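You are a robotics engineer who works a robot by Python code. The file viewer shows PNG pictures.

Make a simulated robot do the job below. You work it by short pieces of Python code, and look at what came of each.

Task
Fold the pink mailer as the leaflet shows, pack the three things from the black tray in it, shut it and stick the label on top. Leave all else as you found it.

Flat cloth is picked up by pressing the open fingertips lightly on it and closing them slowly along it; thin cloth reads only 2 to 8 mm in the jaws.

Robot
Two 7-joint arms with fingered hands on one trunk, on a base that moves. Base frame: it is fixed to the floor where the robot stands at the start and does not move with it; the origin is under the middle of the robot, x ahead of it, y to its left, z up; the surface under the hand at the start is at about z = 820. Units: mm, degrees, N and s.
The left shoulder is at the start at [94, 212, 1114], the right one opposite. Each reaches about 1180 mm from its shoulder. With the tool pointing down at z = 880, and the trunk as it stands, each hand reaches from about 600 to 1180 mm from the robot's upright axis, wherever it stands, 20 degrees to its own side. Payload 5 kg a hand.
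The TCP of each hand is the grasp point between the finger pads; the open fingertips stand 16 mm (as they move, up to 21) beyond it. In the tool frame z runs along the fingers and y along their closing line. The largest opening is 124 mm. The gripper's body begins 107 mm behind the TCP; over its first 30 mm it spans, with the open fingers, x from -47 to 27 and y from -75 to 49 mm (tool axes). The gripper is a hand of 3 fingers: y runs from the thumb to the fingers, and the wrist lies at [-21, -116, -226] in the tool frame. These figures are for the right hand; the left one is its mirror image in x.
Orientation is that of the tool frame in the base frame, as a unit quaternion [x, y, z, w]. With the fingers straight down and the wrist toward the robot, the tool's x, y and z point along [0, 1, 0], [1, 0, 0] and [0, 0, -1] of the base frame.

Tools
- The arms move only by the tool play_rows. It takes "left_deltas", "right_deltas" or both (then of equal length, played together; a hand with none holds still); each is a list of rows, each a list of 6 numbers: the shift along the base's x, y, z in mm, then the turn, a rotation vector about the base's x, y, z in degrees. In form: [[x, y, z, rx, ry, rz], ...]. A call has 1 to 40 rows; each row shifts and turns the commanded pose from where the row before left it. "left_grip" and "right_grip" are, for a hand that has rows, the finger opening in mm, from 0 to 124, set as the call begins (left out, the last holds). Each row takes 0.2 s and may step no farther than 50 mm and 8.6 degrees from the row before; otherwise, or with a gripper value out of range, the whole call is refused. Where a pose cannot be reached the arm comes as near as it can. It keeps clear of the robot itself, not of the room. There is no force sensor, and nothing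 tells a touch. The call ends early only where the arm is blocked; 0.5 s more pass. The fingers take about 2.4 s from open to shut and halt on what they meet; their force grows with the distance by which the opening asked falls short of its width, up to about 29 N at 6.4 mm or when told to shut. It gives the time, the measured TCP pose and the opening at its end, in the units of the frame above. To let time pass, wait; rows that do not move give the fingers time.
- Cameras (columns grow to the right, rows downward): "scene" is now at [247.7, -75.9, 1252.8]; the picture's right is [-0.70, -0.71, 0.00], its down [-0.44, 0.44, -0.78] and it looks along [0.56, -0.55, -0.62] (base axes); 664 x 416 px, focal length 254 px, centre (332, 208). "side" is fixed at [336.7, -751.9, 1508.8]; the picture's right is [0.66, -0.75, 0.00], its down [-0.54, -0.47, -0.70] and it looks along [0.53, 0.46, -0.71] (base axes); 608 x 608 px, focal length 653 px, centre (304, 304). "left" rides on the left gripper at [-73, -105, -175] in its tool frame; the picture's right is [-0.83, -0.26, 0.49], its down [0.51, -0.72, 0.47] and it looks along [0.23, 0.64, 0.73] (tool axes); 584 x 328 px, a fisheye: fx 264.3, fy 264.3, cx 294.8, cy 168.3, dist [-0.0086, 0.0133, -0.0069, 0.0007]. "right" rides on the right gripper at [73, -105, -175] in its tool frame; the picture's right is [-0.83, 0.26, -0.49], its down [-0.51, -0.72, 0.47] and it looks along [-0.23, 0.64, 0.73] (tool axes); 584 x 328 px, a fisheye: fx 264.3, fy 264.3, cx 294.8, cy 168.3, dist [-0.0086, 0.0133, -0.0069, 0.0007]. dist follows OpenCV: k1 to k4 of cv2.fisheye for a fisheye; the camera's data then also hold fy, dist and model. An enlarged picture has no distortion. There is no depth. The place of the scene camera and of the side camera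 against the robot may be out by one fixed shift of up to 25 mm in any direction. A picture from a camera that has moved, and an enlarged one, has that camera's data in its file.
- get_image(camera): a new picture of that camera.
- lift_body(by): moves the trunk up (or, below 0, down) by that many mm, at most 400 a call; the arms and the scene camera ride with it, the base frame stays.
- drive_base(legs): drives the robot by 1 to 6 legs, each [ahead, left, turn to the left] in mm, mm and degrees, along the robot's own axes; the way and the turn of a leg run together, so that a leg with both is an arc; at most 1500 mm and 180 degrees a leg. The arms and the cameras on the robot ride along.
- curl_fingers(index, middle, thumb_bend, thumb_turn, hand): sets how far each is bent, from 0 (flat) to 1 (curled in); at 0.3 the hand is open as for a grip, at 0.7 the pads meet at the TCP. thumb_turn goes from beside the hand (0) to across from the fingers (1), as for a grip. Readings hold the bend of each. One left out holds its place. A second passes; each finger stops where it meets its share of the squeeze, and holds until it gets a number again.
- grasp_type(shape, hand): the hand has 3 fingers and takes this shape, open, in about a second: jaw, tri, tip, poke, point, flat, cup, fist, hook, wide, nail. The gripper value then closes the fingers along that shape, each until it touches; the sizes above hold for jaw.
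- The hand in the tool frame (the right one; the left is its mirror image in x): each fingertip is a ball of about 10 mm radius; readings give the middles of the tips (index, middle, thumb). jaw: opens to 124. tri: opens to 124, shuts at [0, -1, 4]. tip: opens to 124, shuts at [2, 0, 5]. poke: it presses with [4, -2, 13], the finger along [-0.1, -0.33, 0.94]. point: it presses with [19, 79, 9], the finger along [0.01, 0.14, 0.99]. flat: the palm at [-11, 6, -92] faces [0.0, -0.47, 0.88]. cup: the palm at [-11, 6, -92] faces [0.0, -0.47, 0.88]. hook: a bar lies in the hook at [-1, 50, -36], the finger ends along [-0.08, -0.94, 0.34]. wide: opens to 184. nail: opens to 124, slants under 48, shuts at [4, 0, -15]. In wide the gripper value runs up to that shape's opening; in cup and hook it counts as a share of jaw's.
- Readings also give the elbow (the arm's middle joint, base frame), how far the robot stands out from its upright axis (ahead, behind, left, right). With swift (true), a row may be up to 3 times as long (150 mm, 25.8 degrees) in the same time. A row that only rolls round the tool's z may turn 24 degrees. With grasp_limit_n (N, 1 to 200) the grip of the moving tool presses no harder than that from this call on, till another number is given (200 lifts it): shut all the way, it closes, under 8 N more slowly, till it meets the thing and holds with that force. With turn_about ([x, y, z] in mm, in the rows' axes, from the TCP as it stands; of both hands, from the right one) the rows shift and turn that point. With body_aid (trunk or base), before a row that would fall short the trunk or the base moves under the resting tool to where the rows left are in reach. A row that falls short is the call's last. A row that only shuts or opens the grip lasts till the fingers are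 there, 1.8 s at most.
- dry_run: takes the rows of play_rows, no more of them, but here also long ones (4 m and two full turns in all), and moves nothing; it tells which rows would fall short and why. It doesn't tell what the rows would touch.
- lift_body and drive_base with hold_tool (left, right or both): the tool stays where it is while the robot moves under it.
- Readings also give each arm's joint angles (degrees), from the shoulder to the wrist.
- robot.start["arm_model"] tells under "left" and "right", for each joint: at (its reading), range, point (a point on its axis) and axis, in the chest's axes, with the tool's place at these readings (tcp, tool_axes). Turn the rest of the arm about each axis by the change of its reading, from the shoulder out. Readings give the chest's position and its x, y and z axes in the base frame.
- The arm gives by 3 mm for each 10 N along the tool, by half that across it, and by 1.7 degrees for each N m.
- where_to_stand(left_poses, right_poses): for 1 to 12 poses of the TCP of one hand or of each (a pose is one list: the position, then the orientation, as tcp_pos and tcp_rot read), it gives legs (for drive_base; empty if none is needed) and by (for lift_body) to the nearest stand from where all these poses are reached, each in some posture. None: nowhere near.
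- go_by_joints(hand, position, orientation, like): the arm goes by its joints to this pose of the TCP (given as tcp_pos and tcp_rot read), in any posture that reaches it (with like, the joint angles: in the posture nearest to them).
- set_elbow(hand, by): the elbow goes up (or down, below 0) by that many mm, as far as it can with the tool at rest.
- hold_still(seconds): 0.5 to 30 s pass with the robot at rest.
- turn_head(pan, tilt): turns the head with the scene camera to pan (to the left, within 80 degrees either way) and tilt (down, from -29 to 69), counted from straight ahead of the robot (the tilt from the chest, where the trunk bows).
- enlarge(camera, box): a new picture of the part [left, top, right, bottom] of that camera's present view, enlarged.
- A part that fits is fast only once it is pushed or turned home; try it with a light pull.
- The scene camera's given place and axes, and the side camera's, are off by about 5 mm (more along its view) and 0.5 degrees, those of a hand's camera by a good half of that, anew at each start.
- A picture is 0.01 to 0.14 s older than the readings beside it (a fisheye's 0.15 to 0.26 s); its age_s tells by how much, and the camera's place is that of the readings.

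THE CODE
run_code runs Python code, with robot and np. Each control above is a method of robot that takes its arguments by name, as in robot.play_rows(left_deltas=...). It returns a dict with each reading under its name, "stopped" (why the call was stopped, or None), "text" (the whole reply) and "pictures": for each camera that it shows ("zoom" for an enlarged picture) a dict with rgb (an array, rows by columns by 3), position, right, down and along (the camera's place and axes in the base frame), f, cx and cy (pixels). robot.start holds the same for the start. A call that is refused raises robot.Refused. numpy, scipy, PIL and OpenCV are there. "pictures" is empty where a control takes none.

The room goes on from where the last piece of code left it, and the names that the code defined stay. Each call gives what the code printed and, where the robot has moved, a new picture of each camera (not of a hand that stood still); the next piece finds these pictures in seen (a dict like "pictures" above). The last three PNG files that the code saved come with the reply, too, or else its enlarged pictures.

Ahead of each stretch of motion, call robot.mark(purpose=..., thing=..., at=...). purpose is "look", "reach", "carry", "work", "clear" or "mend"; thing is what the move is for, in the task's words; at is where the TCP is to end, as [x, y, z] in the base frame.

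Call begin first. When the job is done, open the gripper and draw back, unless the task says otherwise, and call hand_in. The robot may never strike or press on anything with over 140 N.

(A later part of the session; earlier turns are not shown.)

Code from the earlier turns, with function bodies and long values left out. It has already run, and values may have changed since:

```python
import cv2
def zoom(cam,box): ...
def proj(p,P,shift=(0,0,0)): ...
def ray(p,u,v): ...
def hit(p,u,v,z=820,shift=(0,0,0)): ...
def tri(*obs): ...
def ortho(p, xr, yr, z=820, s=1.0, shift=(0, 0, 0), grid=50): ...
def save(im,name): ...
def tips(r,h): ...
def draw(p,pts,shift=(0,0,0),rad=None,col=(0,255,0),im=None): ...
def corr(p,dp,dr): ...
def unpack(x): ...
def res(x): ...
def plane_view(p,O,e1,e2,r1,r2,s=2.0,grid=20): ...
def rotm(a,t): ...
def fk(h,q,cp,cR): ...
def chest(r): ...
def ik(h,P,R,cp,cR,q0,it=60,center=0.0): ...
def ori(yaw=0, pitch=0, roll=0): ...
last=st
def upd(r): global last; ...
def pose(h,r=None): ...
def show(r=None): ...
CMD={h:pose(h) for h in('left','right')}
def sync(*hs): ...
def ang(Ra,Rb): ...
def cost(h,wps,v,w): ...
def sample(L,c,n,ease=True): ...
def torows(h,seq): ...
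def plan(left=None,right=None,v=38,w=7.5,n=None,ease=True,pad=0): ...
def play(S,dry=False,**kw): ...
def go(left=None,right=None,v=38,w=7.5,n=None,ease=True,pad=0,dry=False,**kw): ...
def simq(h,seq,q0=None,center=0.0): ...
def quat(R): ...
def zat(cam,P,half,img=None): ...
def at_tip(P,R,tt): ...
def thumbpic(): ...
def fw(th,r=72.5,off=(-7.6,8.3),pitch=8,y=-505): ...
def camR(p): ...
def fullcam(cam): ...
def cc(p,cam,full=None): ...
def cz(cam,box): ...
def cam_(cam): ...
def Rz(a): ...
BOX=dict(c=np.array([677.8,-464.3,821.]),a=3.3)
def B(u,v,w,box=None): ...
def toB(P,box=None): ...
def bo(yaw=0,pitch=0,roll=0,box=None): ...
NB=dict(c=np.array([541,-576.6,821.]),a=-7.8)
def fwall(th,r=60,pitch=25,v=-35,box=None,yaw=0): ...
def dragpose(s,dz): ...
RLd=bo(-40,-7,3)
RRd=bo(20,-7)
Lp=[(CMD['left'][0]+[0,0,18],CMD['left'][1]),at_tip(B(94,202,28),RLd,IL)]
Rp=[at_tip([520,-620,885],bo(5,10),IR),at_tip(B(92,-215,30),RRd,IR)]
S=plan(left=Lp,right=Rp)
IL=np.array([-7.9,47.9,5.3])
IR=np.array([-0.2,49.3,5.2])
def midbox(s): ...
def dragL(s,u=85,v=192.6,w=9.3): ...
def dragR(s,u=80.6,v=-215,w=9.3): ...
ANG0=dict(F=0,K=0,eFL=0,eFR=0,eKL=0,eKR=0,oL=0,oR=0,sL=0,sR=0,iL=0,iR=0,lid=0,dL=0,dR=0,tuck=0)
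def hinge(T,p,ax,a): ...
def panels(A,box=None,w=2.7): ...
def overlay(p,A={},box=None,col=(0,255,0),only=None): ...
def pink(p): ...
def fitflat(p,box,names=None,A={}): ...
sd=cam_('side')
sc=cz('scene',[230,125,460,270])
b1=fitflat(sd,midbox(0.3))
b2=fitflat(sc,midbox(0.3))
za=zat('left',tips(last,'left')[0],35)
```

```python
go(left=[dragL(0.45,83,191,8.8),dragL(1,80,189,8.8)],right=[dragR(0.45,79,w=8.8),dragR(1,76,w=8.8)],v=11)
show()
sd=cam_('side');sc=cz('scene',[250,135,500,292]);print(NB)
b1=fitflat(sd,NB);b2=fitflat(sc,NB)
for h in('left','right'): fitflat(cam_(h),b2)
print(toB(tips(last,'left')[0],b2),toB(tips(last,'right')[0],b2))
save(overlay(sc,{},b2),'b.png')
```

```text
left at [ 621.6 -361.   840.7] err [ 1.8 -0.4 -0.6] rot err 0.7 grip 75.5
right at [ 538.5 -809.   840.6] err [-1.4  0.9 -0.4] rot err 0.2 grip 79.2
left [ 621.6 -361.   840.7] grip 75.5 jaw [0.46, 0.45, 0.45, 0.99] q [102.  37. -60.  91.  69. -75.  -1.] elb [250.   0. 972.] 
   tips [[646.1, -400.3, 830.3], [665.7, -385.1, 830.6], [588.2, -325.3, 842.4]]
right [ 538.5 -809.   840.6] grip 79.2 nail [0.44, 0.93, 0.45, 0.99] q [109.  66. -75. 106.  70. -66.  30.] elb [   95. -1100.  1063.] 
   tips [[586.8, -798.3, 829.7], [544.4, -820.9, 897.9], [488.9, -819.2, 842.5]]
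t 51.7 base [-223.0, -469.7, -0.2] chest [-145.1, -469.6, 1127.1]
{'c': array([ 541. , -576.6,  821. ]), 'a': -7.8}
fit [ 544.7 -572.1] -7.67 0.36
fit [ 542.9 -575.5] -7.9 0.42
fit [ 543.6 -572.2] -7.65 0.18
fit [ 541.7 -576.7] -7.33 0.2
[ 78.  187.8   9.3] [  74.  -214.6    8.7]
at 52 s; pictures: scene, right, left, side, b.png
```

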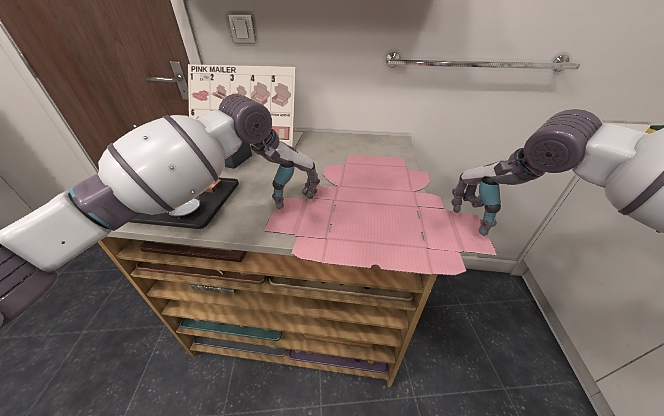

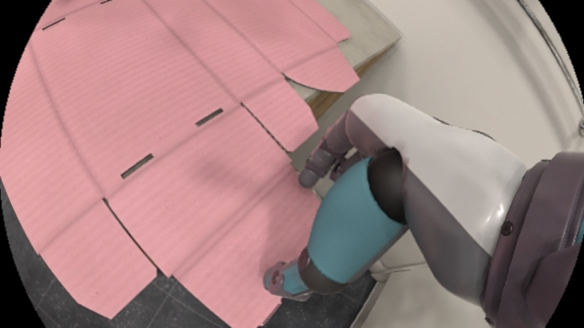

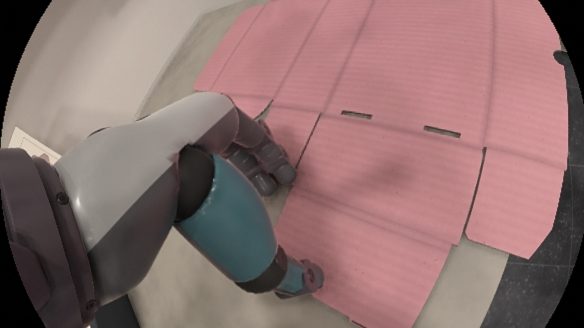

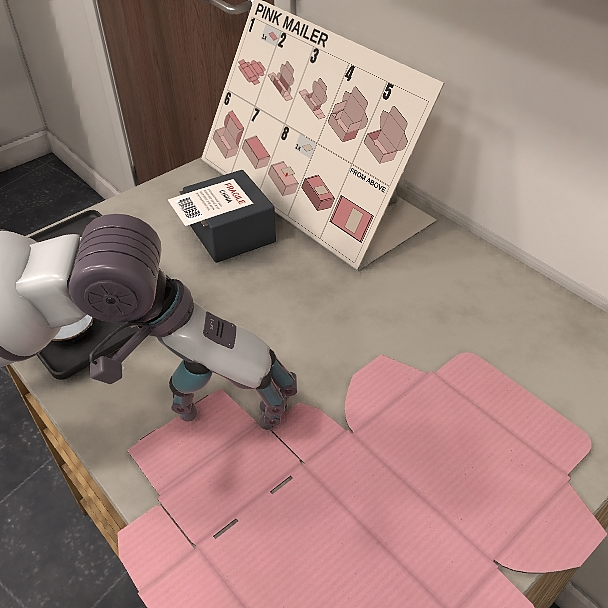

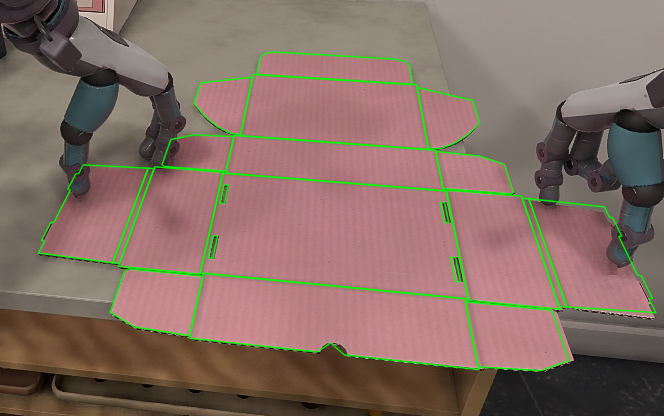

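```python
BOX=dict(c=np.array([543.3,-574.2,821.]),a=-7.7)
TH2=np.array([3.4,-33.1,-15.9])
Lp=[(CMD['left'][0]+[2,3,22],CMD['left'][1]),(B(-12,105,38),bo(-90)),(B(-12,105,22),bo(-90))]
Rp=[(CMD['right'][0]+[3,0,25],CMD['right'][1]),at_tip(B(-168,-70,35),bo(3,14),TH2),at_tip(B(-172,-35,12),bo(0,20),TH2),at_tip(B(-170,-35,-13),bo(0,25),TH2)]
robot.mark(purpose='reach',thing='pink mailer front wall',at=Rp[-1][0].round().tolist())
S=plan(left=Lp,right=Rp,v=26,w=6);play(S,dry=True)
play(S,left_grip=104,right_grip=46)
go(left=[(B(-12,105,12.5),bo(-90))],right=[fwall(-1,r=62)],v=7,ease=False)
show();print(last['right_fingertips'])
za=zat('right',tips(last,'right')[2]+[8,0,8],50);save(za['rgb'],'a.png')
```

```text
every row is in reach
left fingertips at the last pose, as now bent (base frame): [[532.0, -514.0, 837.0], [556.0, -519.0, 837.0], [553.0, -421.0, 838.0]]
right fingertips at the last pose, as now bent (base frame): [[452.0, -600.0, 824.0], [376.0, -603.0, 857.0], [361.0, -588.0, 783.0]]
left at [ 546.9 -469.   841.9] err [ 1.4 -0.5 -1.1] rot err 0.3 grip 103.4
right at [ 405.4 -592.3  807.9] err [-0.7  2.1  0.3] rot err 0.2 grip 45.9
left at [ 546.7 -469.1  836.8] err [ 1.2 -0.6  3.3] rot err 0.9 grip 103.0
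right at [ 437.  -599.3  807.5] err [-0.5 -0.7 -1. ] rot err 0.3 grip 46.1
left [ 546.7 -469.1  836.8] grip 103.0 jaw [0.37, 0.37, 0.37, 0.98] q [ 99.  28. -57.  86.  93. -81. -47.] elb [275. -59. 946.] 
   tips [[530.1, -527.9, 832.5], [554.7, -532.7, 832.7], [554.8, -406.7, 831.8]]
right [ 437.  -599.3  807.5] grip 46.1 nail [0.65, 0.93, 0.45, 1.0] q [ 97.  51. -85. 137.   5. -93.  90.] elb [  164. -1031.   965.] 
   tips [[461.0, -600.1, 834.9], [408.2, -608.3, 858.0], [400.1, -590.7, 807.9]]
t 57.3 base [-223.0, -469.7, -0.2] chest [-146.6, -469.3, 1127.0]
[[2.5, 33.1, -14.9], [-12.8, -3.7, -57.3], [3.5, -34.1, -16.1]]
at 57 s; pictures: scene, right, left, side, a.png
```

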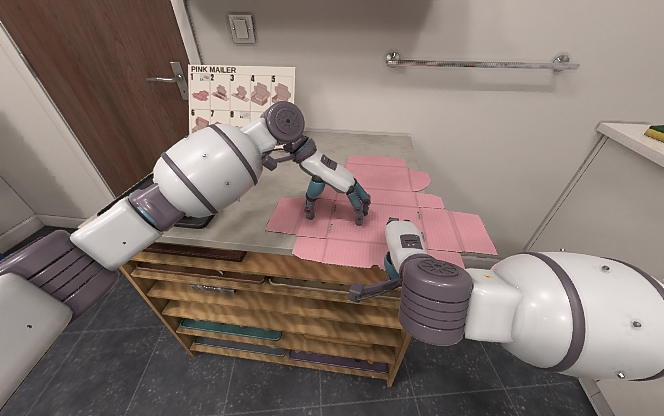

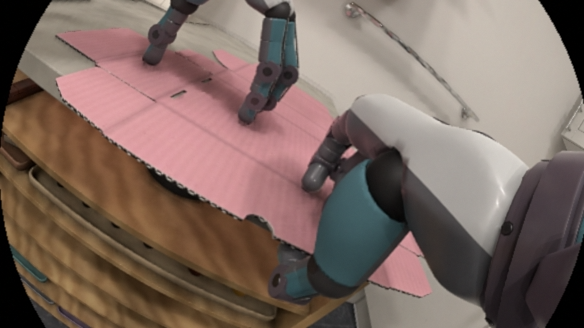

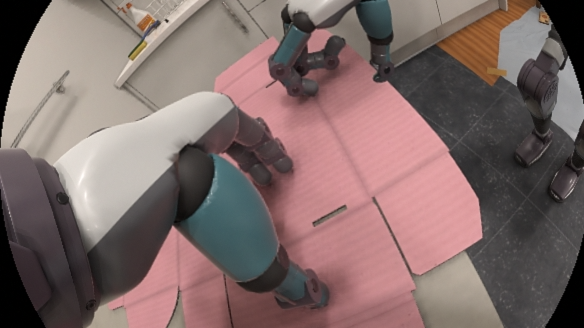

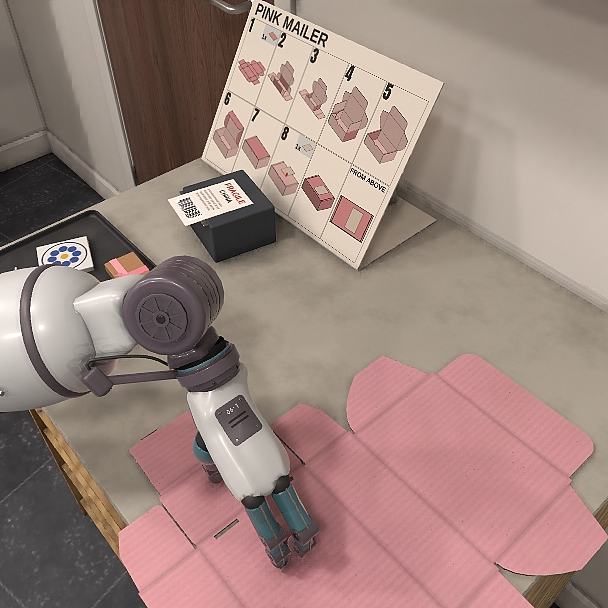

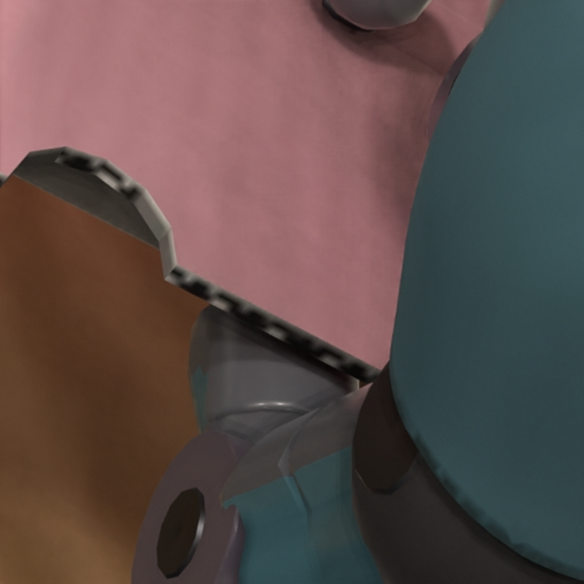

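```python
seq=[fwall(t,r=np.interp(t,[0,30,70,120],[62,62,54,52]),pitch=np.interp(t,[0,40,115],[25,24,14])) for t in list(range(8,113,8))]
robot.mark(purpose='work',thing='pink mailer front wall',at=seq[-1][0].round().tolist())
go(right=seq,v=8)
show();print(last['right_fingertips'])
sd=cam_('side');sc=cz('scene',[250,135,500,292]);lc=cam_('left')
save(overlay(sc,dict(F=112)),'a.png');save(overlay(lc,dict(F=112)),'b.png')
```

```text
right at [ 504.6 -606.9  870.6] err [-1.4  1.   2.1] rot err 0.3 grip 46.0
left [ 546.5 -469.5  838.4] grip 102.6 jaw [0.37, 0.39, 0.37, 0.99] q [ 99.  28. -58.  86.  93. -82. -47.] elb [276. -56. 944.] 
   tips [[530.9, -528.5, 833.3], [555.3, -529.9, 834.1], [554.9, -411.1, 833.8]]
right [ 504.6 -606.9  870.6] grip 46.0 nail [0.65, 0.93, 0.46, 1.0] q [106.  50. -77. 128.  29. -89.  81.] elb [  194. -1021.  1016.] 
   tips [[533.0, -608.2, 893.4], [485.1, -617.5, 925.1], [468.5, -599.0, 878.3]]
t 61.1 base [-223.0, -469.8, -0.2] chest [-145.9, -469.8, 1127.1]
[[2.5, 33.1, -14.9], [-12.8, -3.7, -57.3], [3.2, -33.7, -16.7]]
at 61 s; pictures: scene, right, side, a.png, b.png
```

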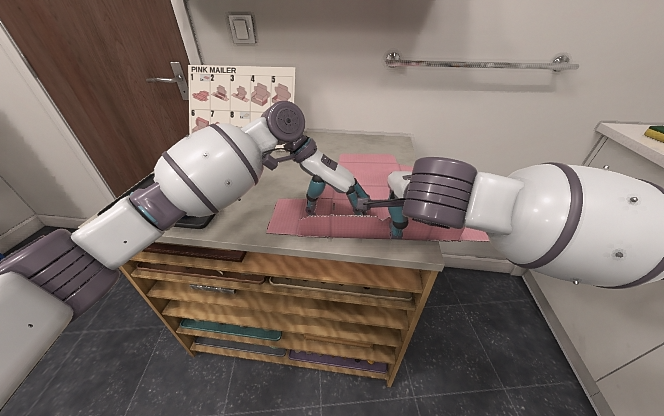

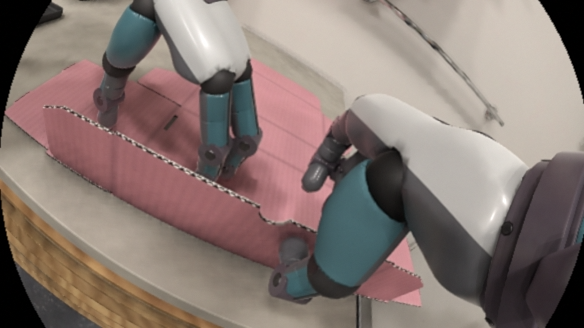

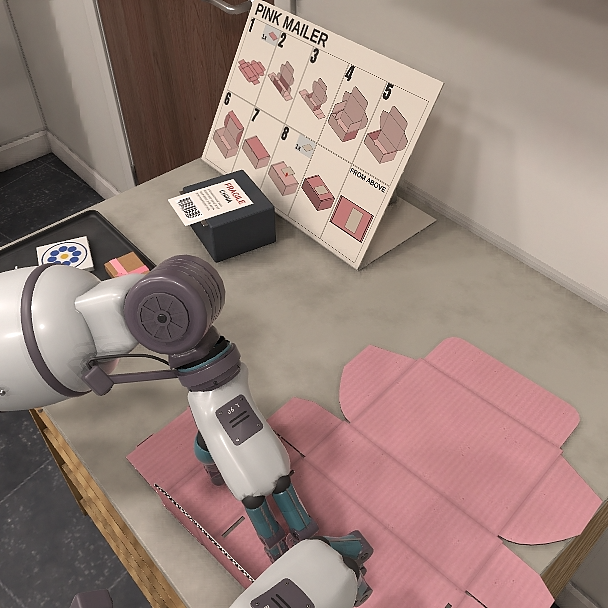

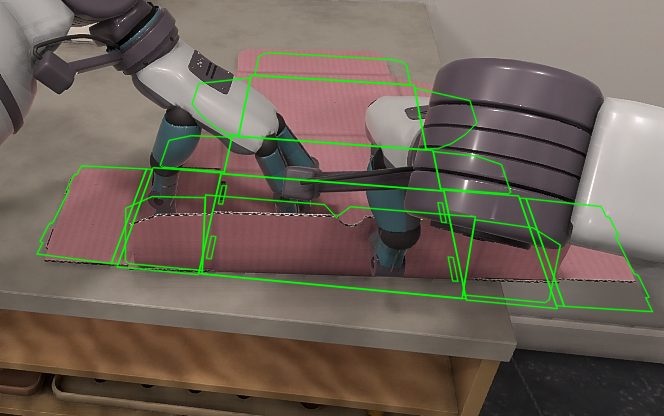

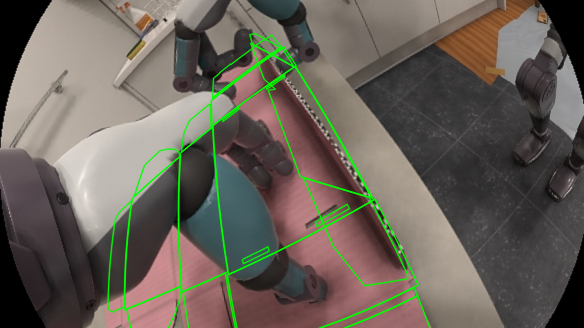

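```python
b1=fitflat(sd,dict(c=np.array([552,-574,821.]),a=-3),names=['tuck','dL','dR','iL','eKL','eKR','lid'])
b2=fitflat(sc,b1,names=['tuck','dL','iL','eKL','iR'])
rc=cam_('right')
print(toB(tips(last,'right')[2],b1),toB(tips(last,'left'),b1) if False else [toB(t,b1) for t in tips(last,'left')])
save(overlay(sd,dict(F=90),b1),'a.png');save(overlay(sc,dict(F=90),b1),'b.png');save(np.vstack([overlay(lc,dict(F=90),b1),overlay(rc,dict(F=90),b1)]),'c.png')
```

```text
fit [ 561.6 -574.7] -2.57 0.48
fit [ 559.4 -577.6] -2.91 0.28
[-91.9 -28.4  57.3] [array([-32.7,  44.8,  12.3]), array([-8.4, 44.5, 13.1]), array([-14.1, 163.1,  12.8])]
at 61 s; pictures: a.png, b.png, c.png
```

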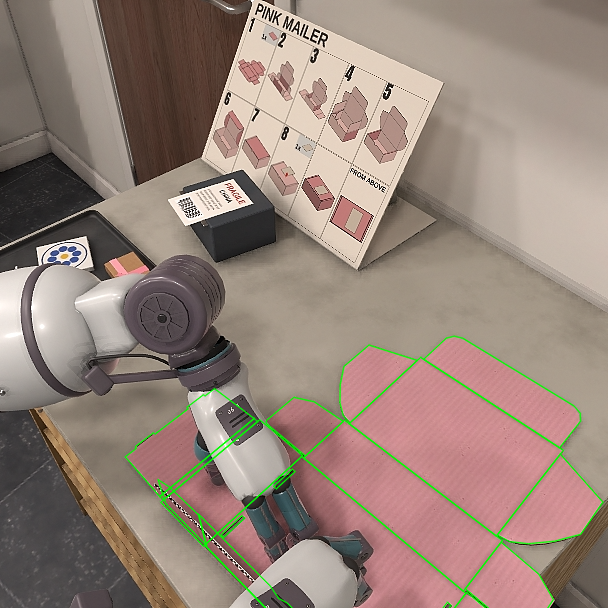

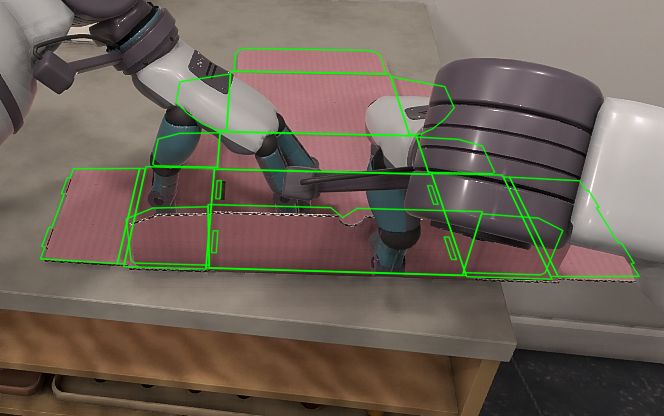

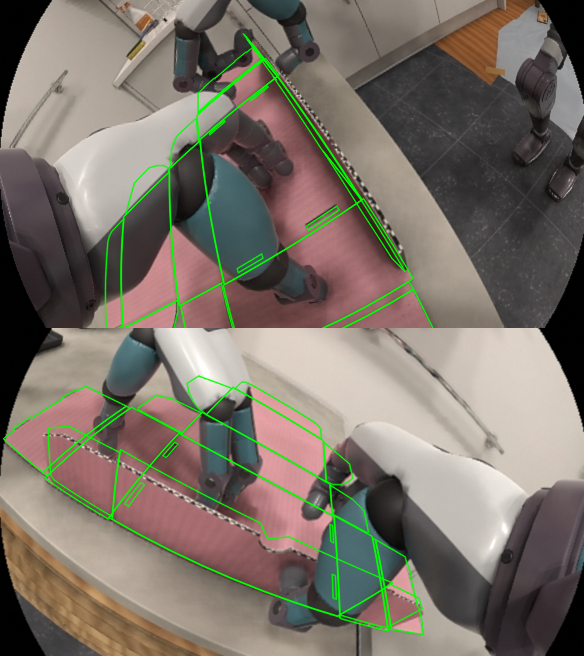

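```python
BOX=dict(c=np.array([560.5,-576,821.]),a=-2.7)
def fitang(p,key,A,names,box=None,rng=(0,180)):
    pass
pl,Rl=CMD['left']
go(left=[(pl+[0,0,-3],Rl)],right=[fwall(70,r=55,pitch=18,v=-24),fwall(45,r=58,pitch=20,v=-22)],v=8)
show()
sd=cam_('side');sc=cz('scene',[250,135,500,292]);lc=cam_('left');rc=cam_('right')
def multi(p,key,vals,A={},only=None,box=None):
    q=dict(p)
    for v,c in zip(vals,[(0,255,0),(0,255,255),(255,255,0),(0,80,255)]):
        q['rgb']=overlay(q,{**A,key:v},box,c,only)
    return q['rgb']
save(multi(sc,'F',[45,60,75],only=['F','eFL','eFR']),'a.png');save(np.vstack([multi(lc,'F',[45,60,75],only=['F','eFL','eFR']),multi(rc,'F',[45,60,75],only=['F','eFL','eFR'])]),'b.png')
```

```text
left at [ 547.2 -469.8  837.4] err [ 1.7 -1.3  6.9] rot err 0.7 grip 99.7
right at [ 468.  -598.   852.4] err [-1.6 -0.9  1.3] rot err 0.3 grip 46.0
left [ 547.2 -469.8  837.4] grip 99.7 jaw [0.37, 0.39, 0.38, 0.98] q [ 99.  28. -57.  86.  93. -82. -47.] elb [274. -62. 945.] 
   tips [[531.3, -529.6, 832.7], [555.0, -529.5, 834.3], [554.7, -408.7, 832.0]]
right [ 468.  -598.   852.4] grip 46.0 nail [0.65, 0.93, 0.45, 1.0] q [103.  52. -80. 134.  19. -86.  83.] elb [  172. -1040.  1004.] 
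   tips [[494.2, -596.7, 877.6], [444.6, -610.0, 905.0], [430.8, -593.2, 856.7]]
t 63.7 base [-223.0, -469.7, -0.2] chest [-145.0, -470.1, 1126.2]
at 64 s; pictures: scene, right, left, side, a.png, b.png
```

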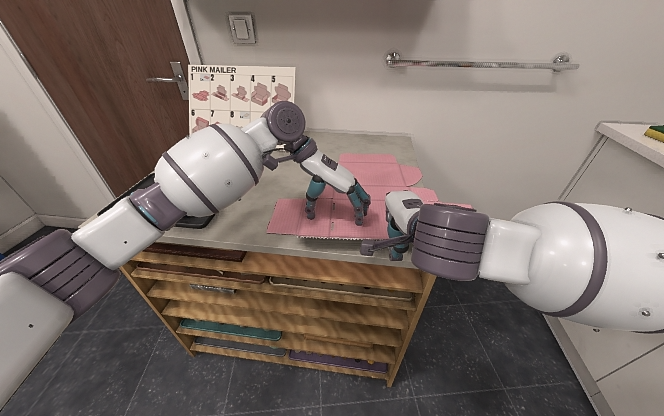

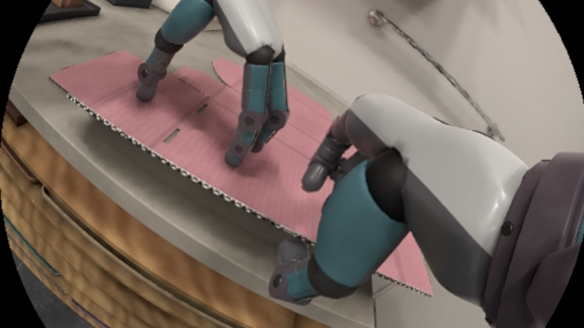

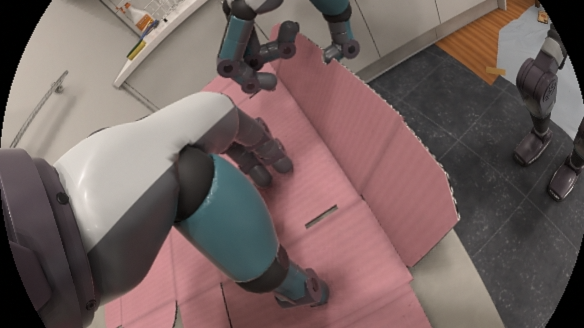

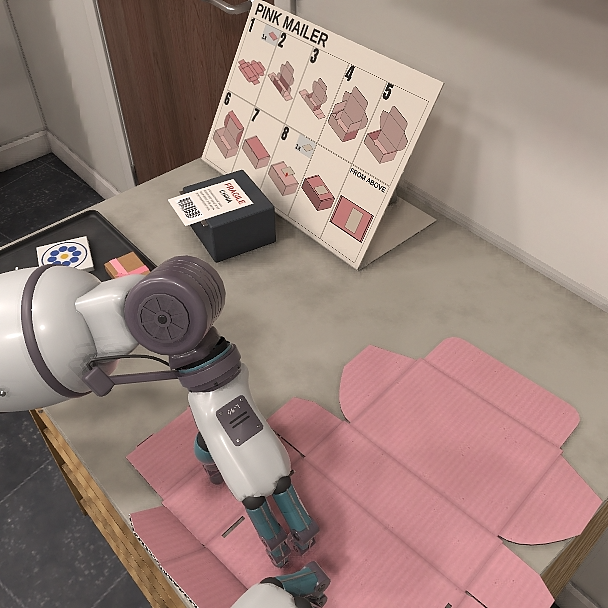

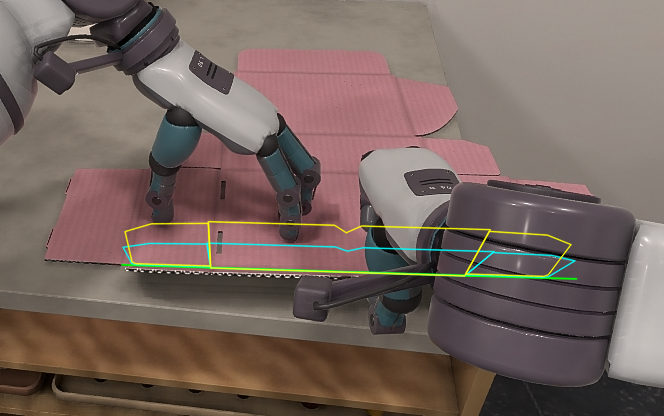

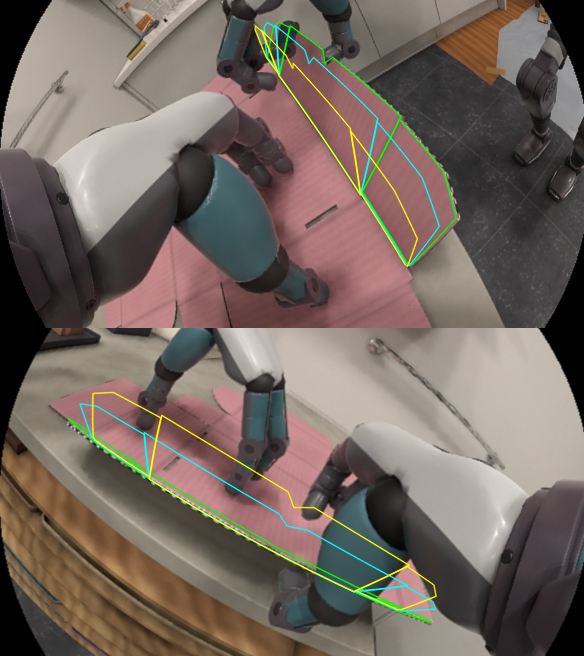

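```python
za=zat('right',tips(last,'right')[2]+[8,0,8],40);zb=zat('left',tips(last,'right')[2],30)
save(np.hstack([draw(za,tips(last,'right'),rad=11),draw(zb,tips(last,'right'),rad=11)]),'a.png')
print(toB(tips(last,'right')[2]))
```

```text
[-128.7  -23.3   35.7]
at 64 s; pictures: a.png
```

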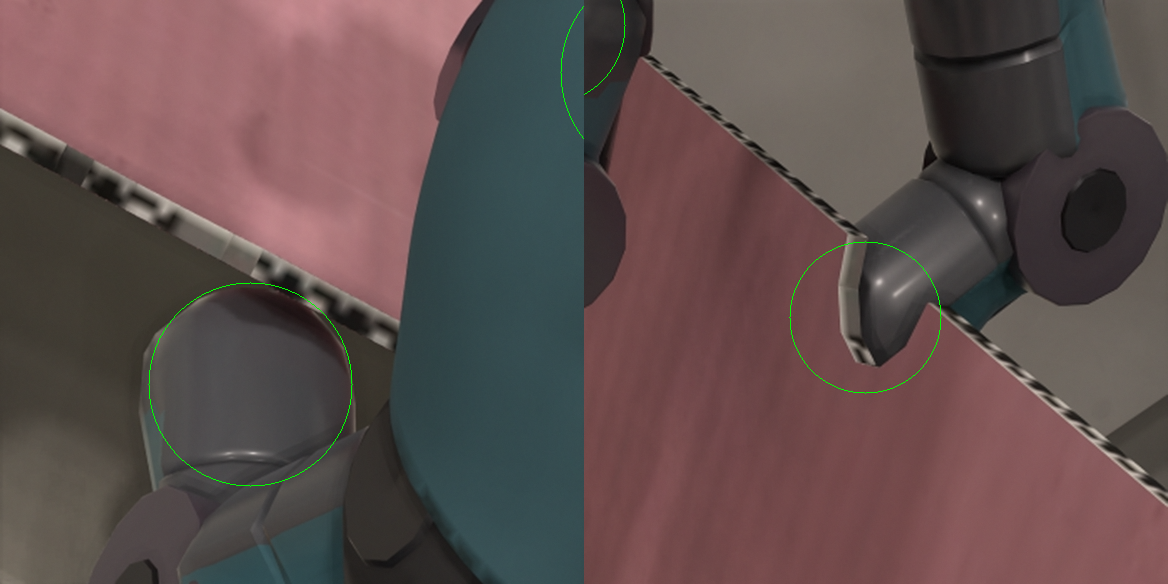

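```python
robot.mark(purpose='look',thing='pink mailer front wall',at=fwall(24,r=64,pitch=23,v=-24)[0].round().tolist())
go(right=[fwall(24,r=64,pitch=23,v=-24)],v=8)
za=zat('right',tips(last,'right')[2]+[8,0,8],60);lc=cam_('left');sd=cam_('side')
save(za['rgb'],'a.png');save(np.vstack([multi(lc,'F',[24,35,45],only=['F','eFL','eFR']),multi(cam_('right'),'F',[24,35,45],only=['F','eFL','eFR'])]),'b.png')
```

```text
right at [ 453.  -597.9  835.3] err [-3.   0.6 -0.1] rot err 0.4 grip 46.3
at 65 s; pictures: scene, right, side, a.png, b.png
```

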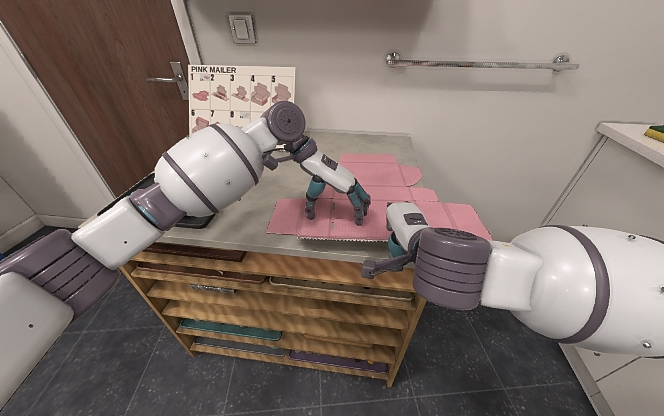

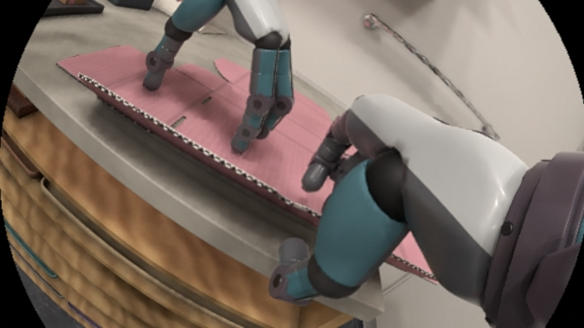

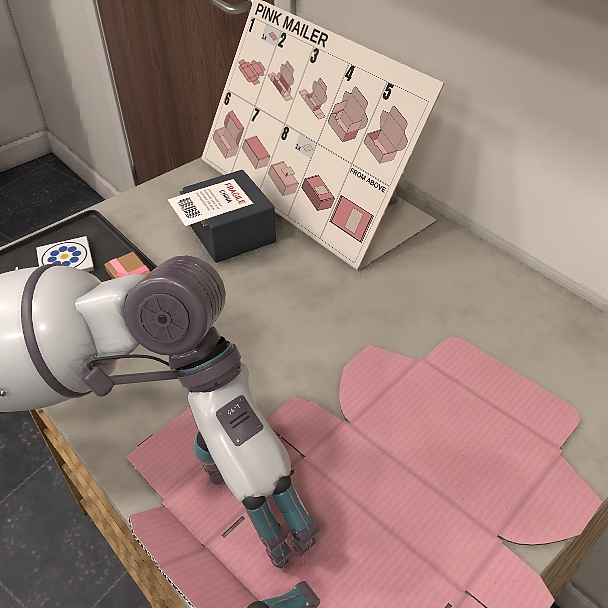

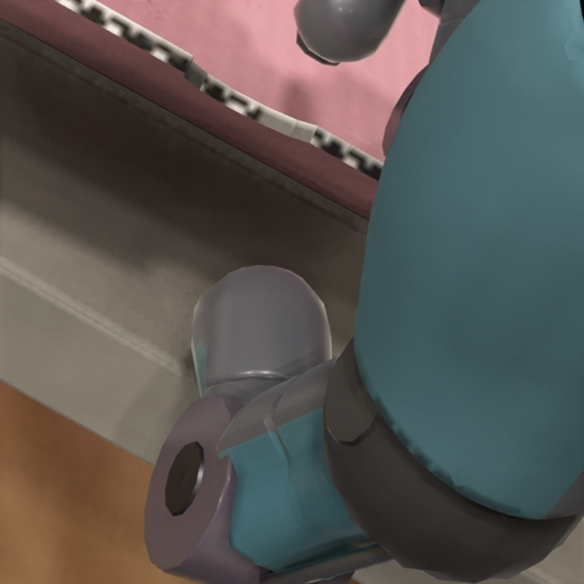

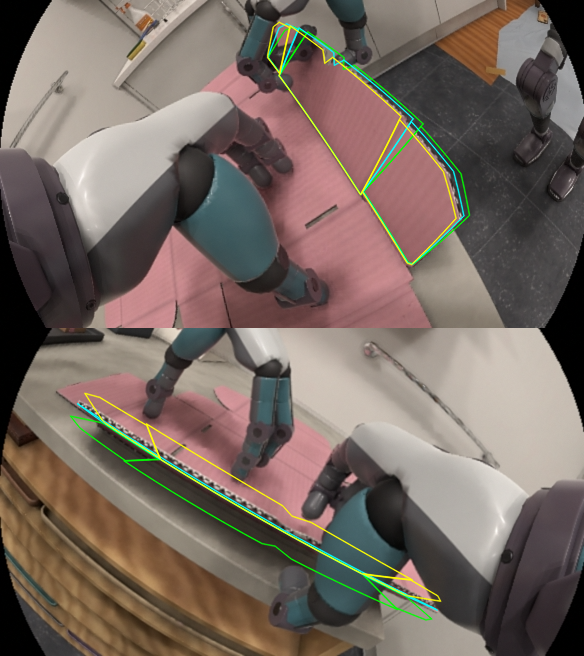

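```python
robot.mark(purpose='reach',thing='pink mailer floor',at=B(50,10,11).round().tolist())
TH2=np.array([3.0,-22,-16.5])
pl,Rl=CMD['left']
go(left=[(pl+[0,0,20],Rl),(B(50,10,30),bo(-90)),(B(50,10,21),bo(-90))],right=[fwall(30,r=64,pitch=24,v=-26)],v=22,left_grip=108,right_grip=22)
go(left=[(B(50,10,9.5),bo(-90))],right=[fwall(38,r=62,pitch=25,v=-26)],v=6,ease=False)
show();print(last['right_fingertips'],toB(tips(last,'right')[2]))
```

```text
left at [ 612.9 -568.9  839.4] err [ 2.  -0.5 -2.6] rot err 0.4 grip 107.0
right at [ 447.  -599.6  837.5] err [-0.9  0.1 -0. ] rot err 0.3 grip 21.4
left at [ 611.5 -568.1  838.5] err [0.6 0.3 8. ] rot err 1.1 grip 106.3
right at [ 452.4 -600.3  844.3] err [-0.7 -0.3 -0.9] rot err 0.2 grip 21.4
left [ 611.5 -568.1  838.5] grip 106.3 jaw [0.36, 0.36, 0.36, 0.98] q [104.  15. -60.  71.  89. -77. -46.] elb [ 316. -160.  966.] 
   tips [[601.5, -631.0, 834.6], [623.9, -631.8, 836.1], [615.2, -502.6, 834.3]]
right [ 452.4 -600.3  844.3] grip 21.4 nail [0.72, 0.93, 0.5, 1.0] q [100.  54. -82. 137.  10. -86.  86.] elb [  159. -1045.   992.] 
   tips [[465.3, -596.6, 865.8], [423.8, -611.9, 894.0], [425.3, -596.9, 849.2]]
t 69.5 base [-223.0, -469.7, -0.2] chest [-145.4, -469.5, 1126.4]
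[[4.3, 20.6, -14.1], [-12.8, -4.4, -56.9], [2.2, -22.6, -15.9]] [-134.   -27.2   28.2]
at 70 s; pictures: scene, right, left, side
```

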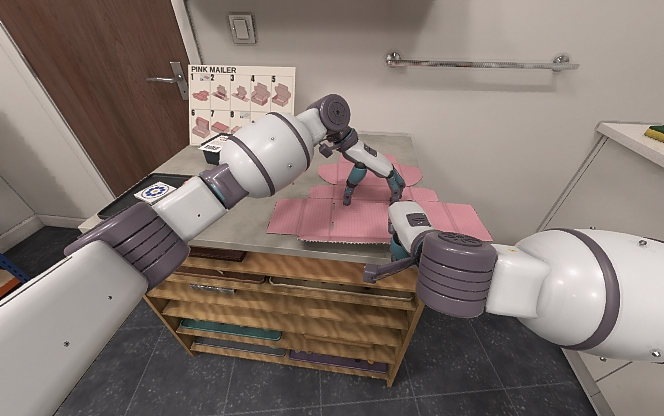

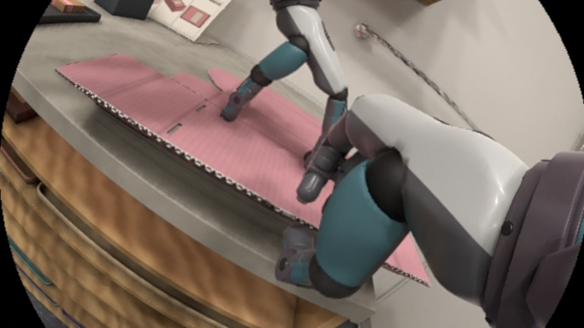

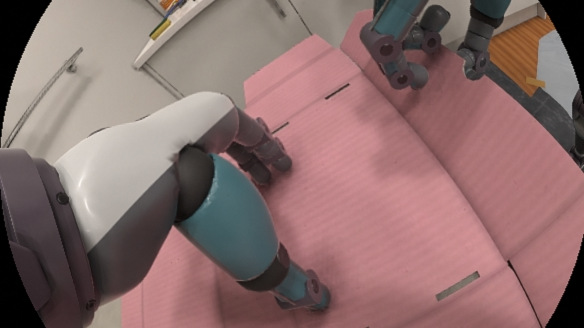

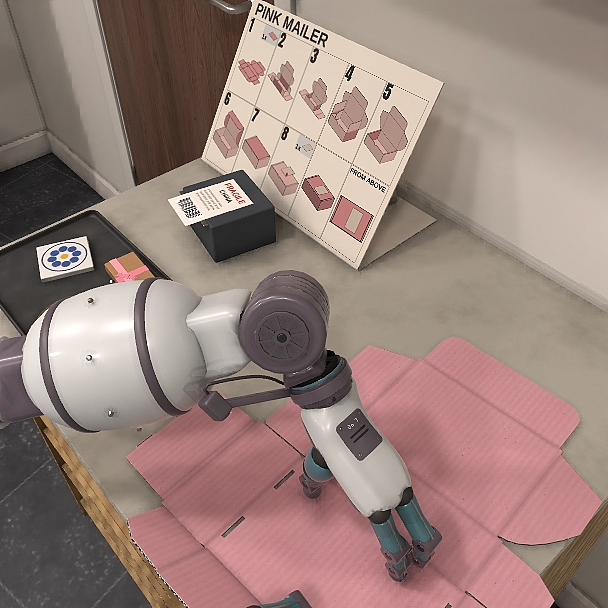

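```python
TH2=np.array([2.2,-22.6,-15.9])
seq=[fwall(t,r=np.interp(t,[40,70,140],[62,58,58]),pitch=np.interp(t,[40,138],[25,24]),v=-26) for t in list(range(46,139,7))+[138]]
robot.mark(purpose='work',thing='pink mailer front wall',at=seq[-1][0].round().tolist())
go(right=seq,v=9)
show();print(toB(tips(last,'right')[2]))
sd=cam_('side');sc=cz('scene',[250,135,500,292]);lc=cam_('left');rc=cam_('right')
b1=fitflat(sd,BOX,names=['tuck','dL','dR','iL','eKL','eKR','lid'])
save(np.vstack([multi(lc,'F',[125,135,145],only=['F','eFL','eFR'],box=b1),multi(rc,'F',[125,135,145],only=['F','eFL','eFR'],box=b1)]),'b.png')
```

```text
right at [ 541.1 -602.3  867.4] err [-3.4  1.2  2.1] rot err 0.6 grip 21.9
left [ 613.  -568.4  838.2] grip 107.6 jaw [0.36, 0.35, 0.35, 0.98] q [104.  15. -60.  70.  89. -78. -46.] elb [ 316. -160.  966.] 
   tips [[603.1, -631.3, 834.4], [625.8, -633.4, 834.8], [616.8, -503.6, 832.6]]
right [ 541.1 -602.3  867.4] grip 21.9 nail [0.72, 0.93, 0.5, 1.0] q [105.  51. -79. 126.  17. -79.  80.] elb [  188. -1027.  1008.] 
   tips [[554.1, -598.6, 888.8], [512.9, -613.9, 917.3], [515.9, -598.2, 874.2]]
t 72.7 base [-223.0, -469.8, -0.2] chest [-145.9, -469.4, 1126.1]
[-43.5 -24.3  53.2]
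fit [ 561.5 -574.9] -2.59 0.44
at 73 s; pictures: scene, right, side, b.png
```

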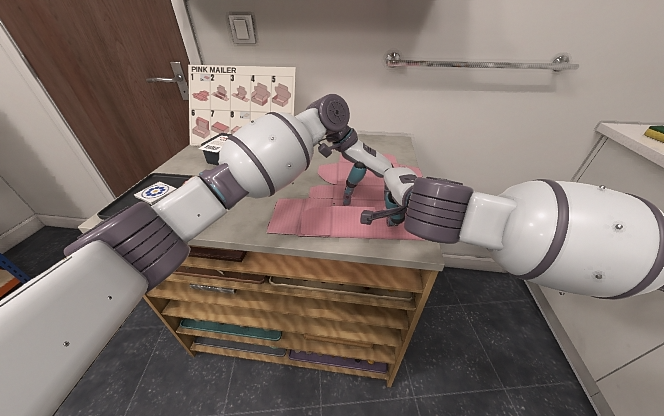

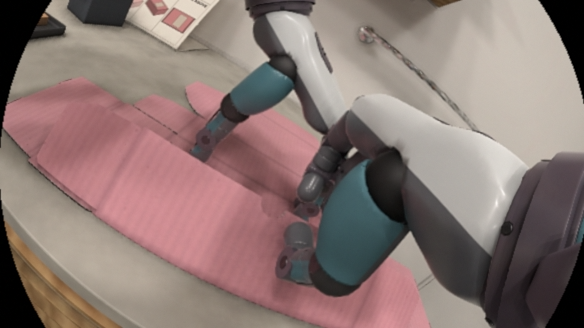

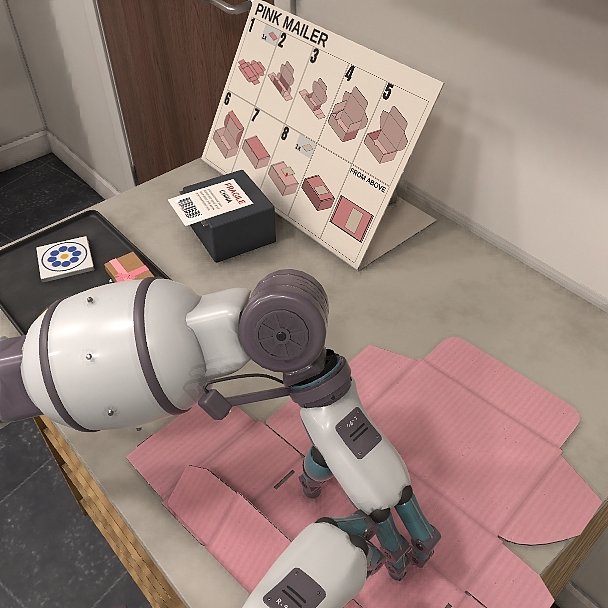

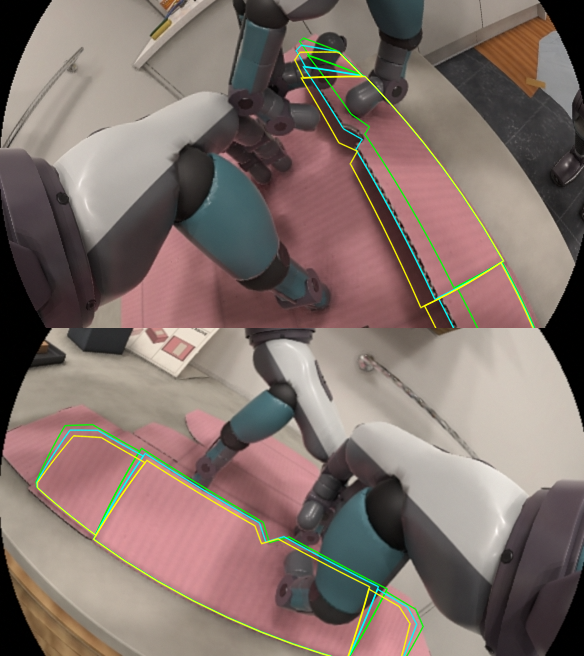

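```python
BOX=dict(c=np.array([561,-575.5,821.]),a=-2.65)
seq=[fwall(t,r=58,pitch=np.interp(t,[78,138],[18,24]),v=-26) for t in (125,112,100,88,78)]
go(right=seq,v=13)
lc=cam_('left');rc=cam_('right');sc=cz('scene',[250,135,500,292])
save(np.vstack([multi(lc,'F',[70,80,90],only=['F','eFL','eFR']),multi(rc,'F',[70,80,90],only=['F','eFL','eFR'])]),'b.png')
za=zat('left',tips(last,'right')[2],40);save(multi(za,'F',[70,80,90],only=['F','eFL','eFR']),'a.png')
```

```text
right at [ 484.3 -600.1  869.2] err [-1.1  0.1  0.7] rot err 0.3 grip 22.8
at 75 s; pictures: scene, right, side, b.png, a.png
```

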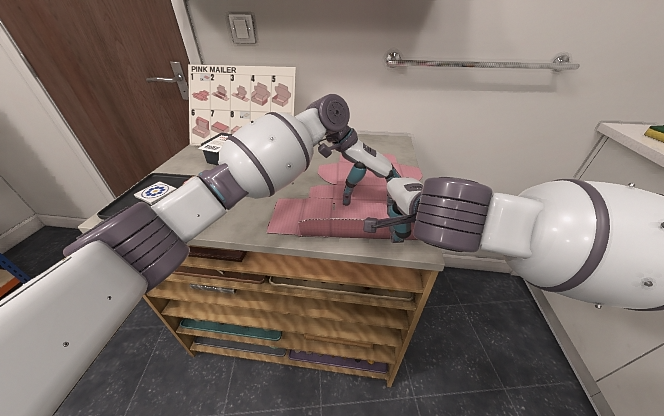

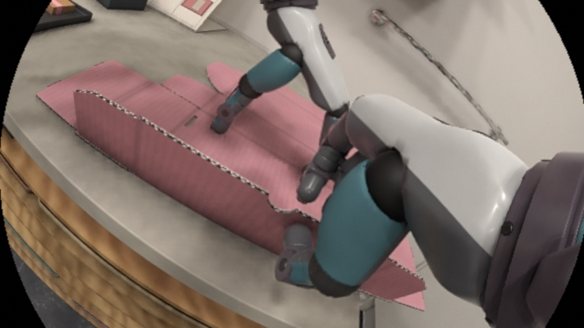

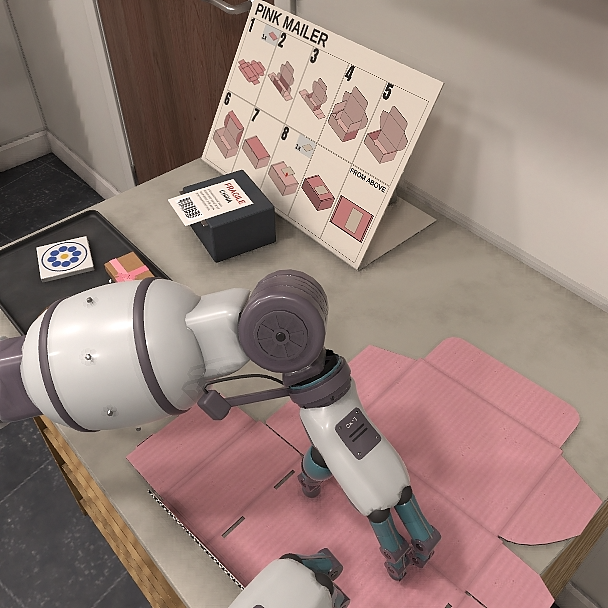

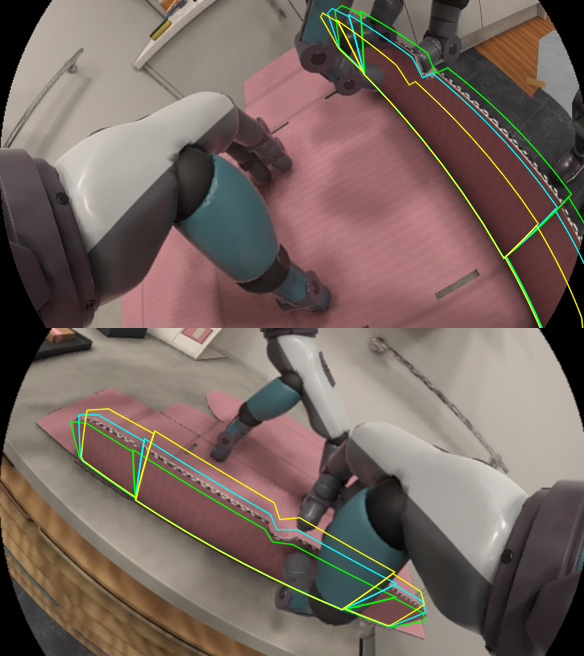

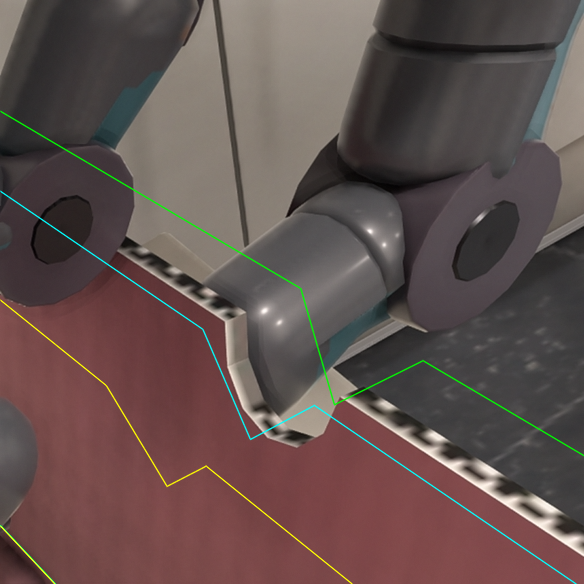

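```python
go(right=[fwall(62,r=58,pitch=19,v=-26)],v=13)
lc=cam_('left');rc=cam_('right')
za=zat('left',tips(last,'right')[2]+[10,25,0],60);zb=zat('right',tips(last,'right')[2]+[10,25,0],60)
save(np.hstack([multi(za,'F',[60,70,80],only=['F','eFL','eFR']),multi(zb,'F',[60,70,80],only=['F','eFL','eFR'])]),'a.png')
```

```text
right at [ 470.1 -600.   861.3] err [-1.5 -0.4  1.1] rot err 0.5 grip 22.2
at 76 s; pictures: scene, right, side, a.png
```

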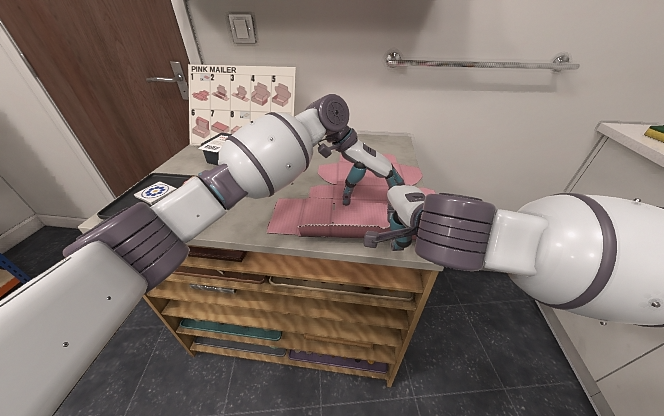

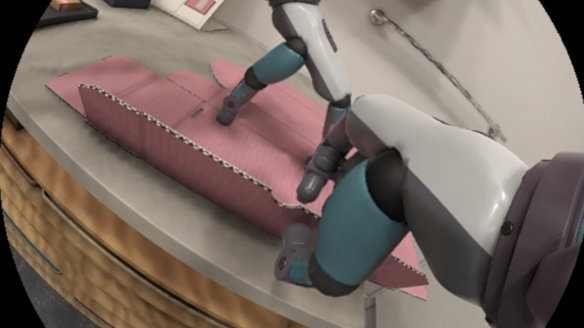

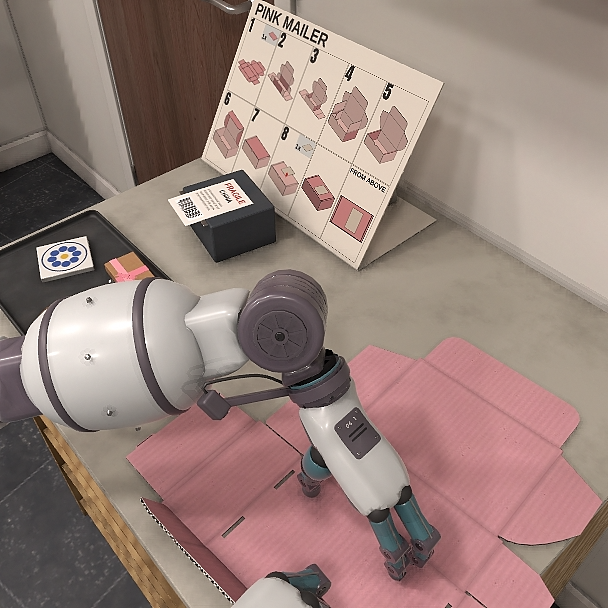

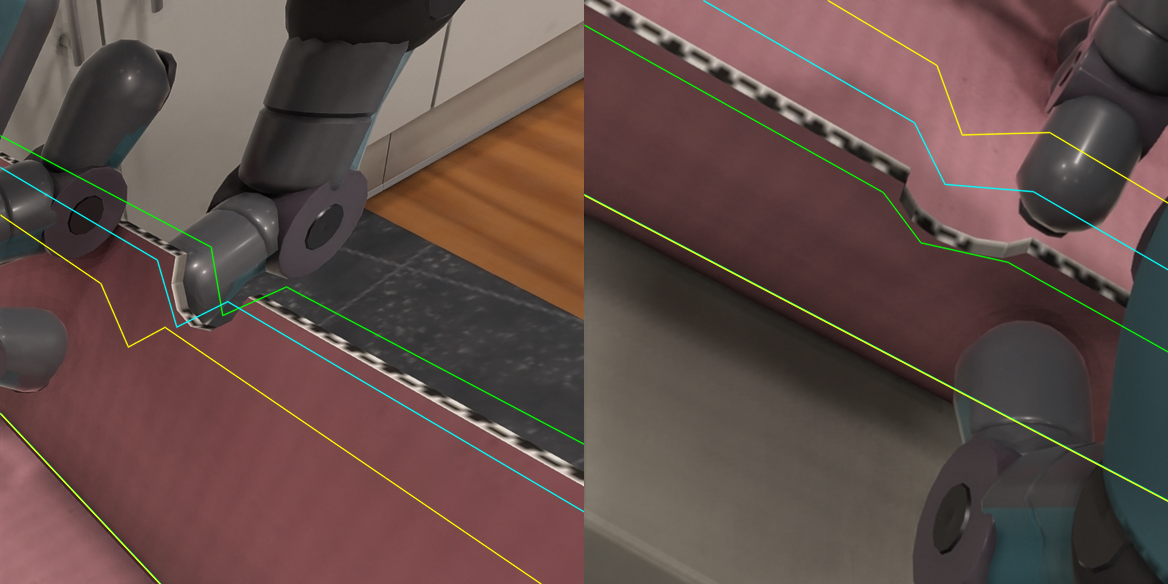

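```python
ths=[70,82,94,106,118,130,142,154,164,172,178]
seq=[fwall(58,r=58,pitch=19,v=-60),fwall(60,r=58,pitch=19,v=-98)]+[fwall(t,r=np.interp(t,[70,130,178],[58,58,54]),pitch=np.interp(t,[70,130,178],[19,20,12]),v=-98) for t in ths]
# at the flat end the wall lies on the floor panel: 3 mm higher
seq[-1]=(seq[-1][0]+[0,0,0.0],seq[-1][1])
robot.mark(purpose='work',thing='pink mailer front wall',at=seq[-1][0].round().tolist())
go(right=seq,v=12,dry=True)
go(right=seq,v=12)
show();print(toB(tips(last,'right')[2]))
lc=cam_('left');rc=cam_('right');sd=cam_('side')
b1=fitflat(sd,BOX,names=['tuck','dL','dR','iL','eKL','eKR','lid'])
save(np.vstack([multi(lc,'F',[160,170,180],only=['F','eFL','eFR'],box=b1),multi(rc,'F',[160,170,180],only=['F','eFL','eFR'],box=b1)]),'b.png')
```

```text
every row is in reach
right fingertips at the last pose, as now bent (base frame): [[575.0, -671.0, 844.0], [540.0, -687.0, 880.0], [533.0, -671.0, 837.0]]
right at [ 553.4 -675.3  844.8] err [-5.4  0.4 18.8] rot err 0.7 grip 24.2
left [ 609.5 -569.   838.4] grip 106.2 jaw [0.36, 0.34, 0.37, 0.98] q [104.  16. -60.  71.  89. -77. -46.] elb [ 315. -159.  965.] 
   tips [[599.6, -631.9, 834.5], [622.6, -634.6, 834.4], [611.6, -505.8, 834.1]]
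right [ 553.4 -675.3  844.8] grip 24.2 nail [0.72, 0.93, 0.5, 1.0] q [106.  56. -78. 119.  34. -71.  71.] elb [  152. -1061.  1032.] 
   tips [[570.6, -671.8, 863.0], [536.3, -687.7, 899.3], [531.6, -672.5, 862.2]]
t 79.9 base [-223.0, -469.8, -0.2] chest [-150.9, -468.7, 1127.1]
[-24.9 -98.3  41.2]
fit [ 570.  -576.7] 0.56 0.44
at 80 s; pictures: scene, right, side, b.png
```

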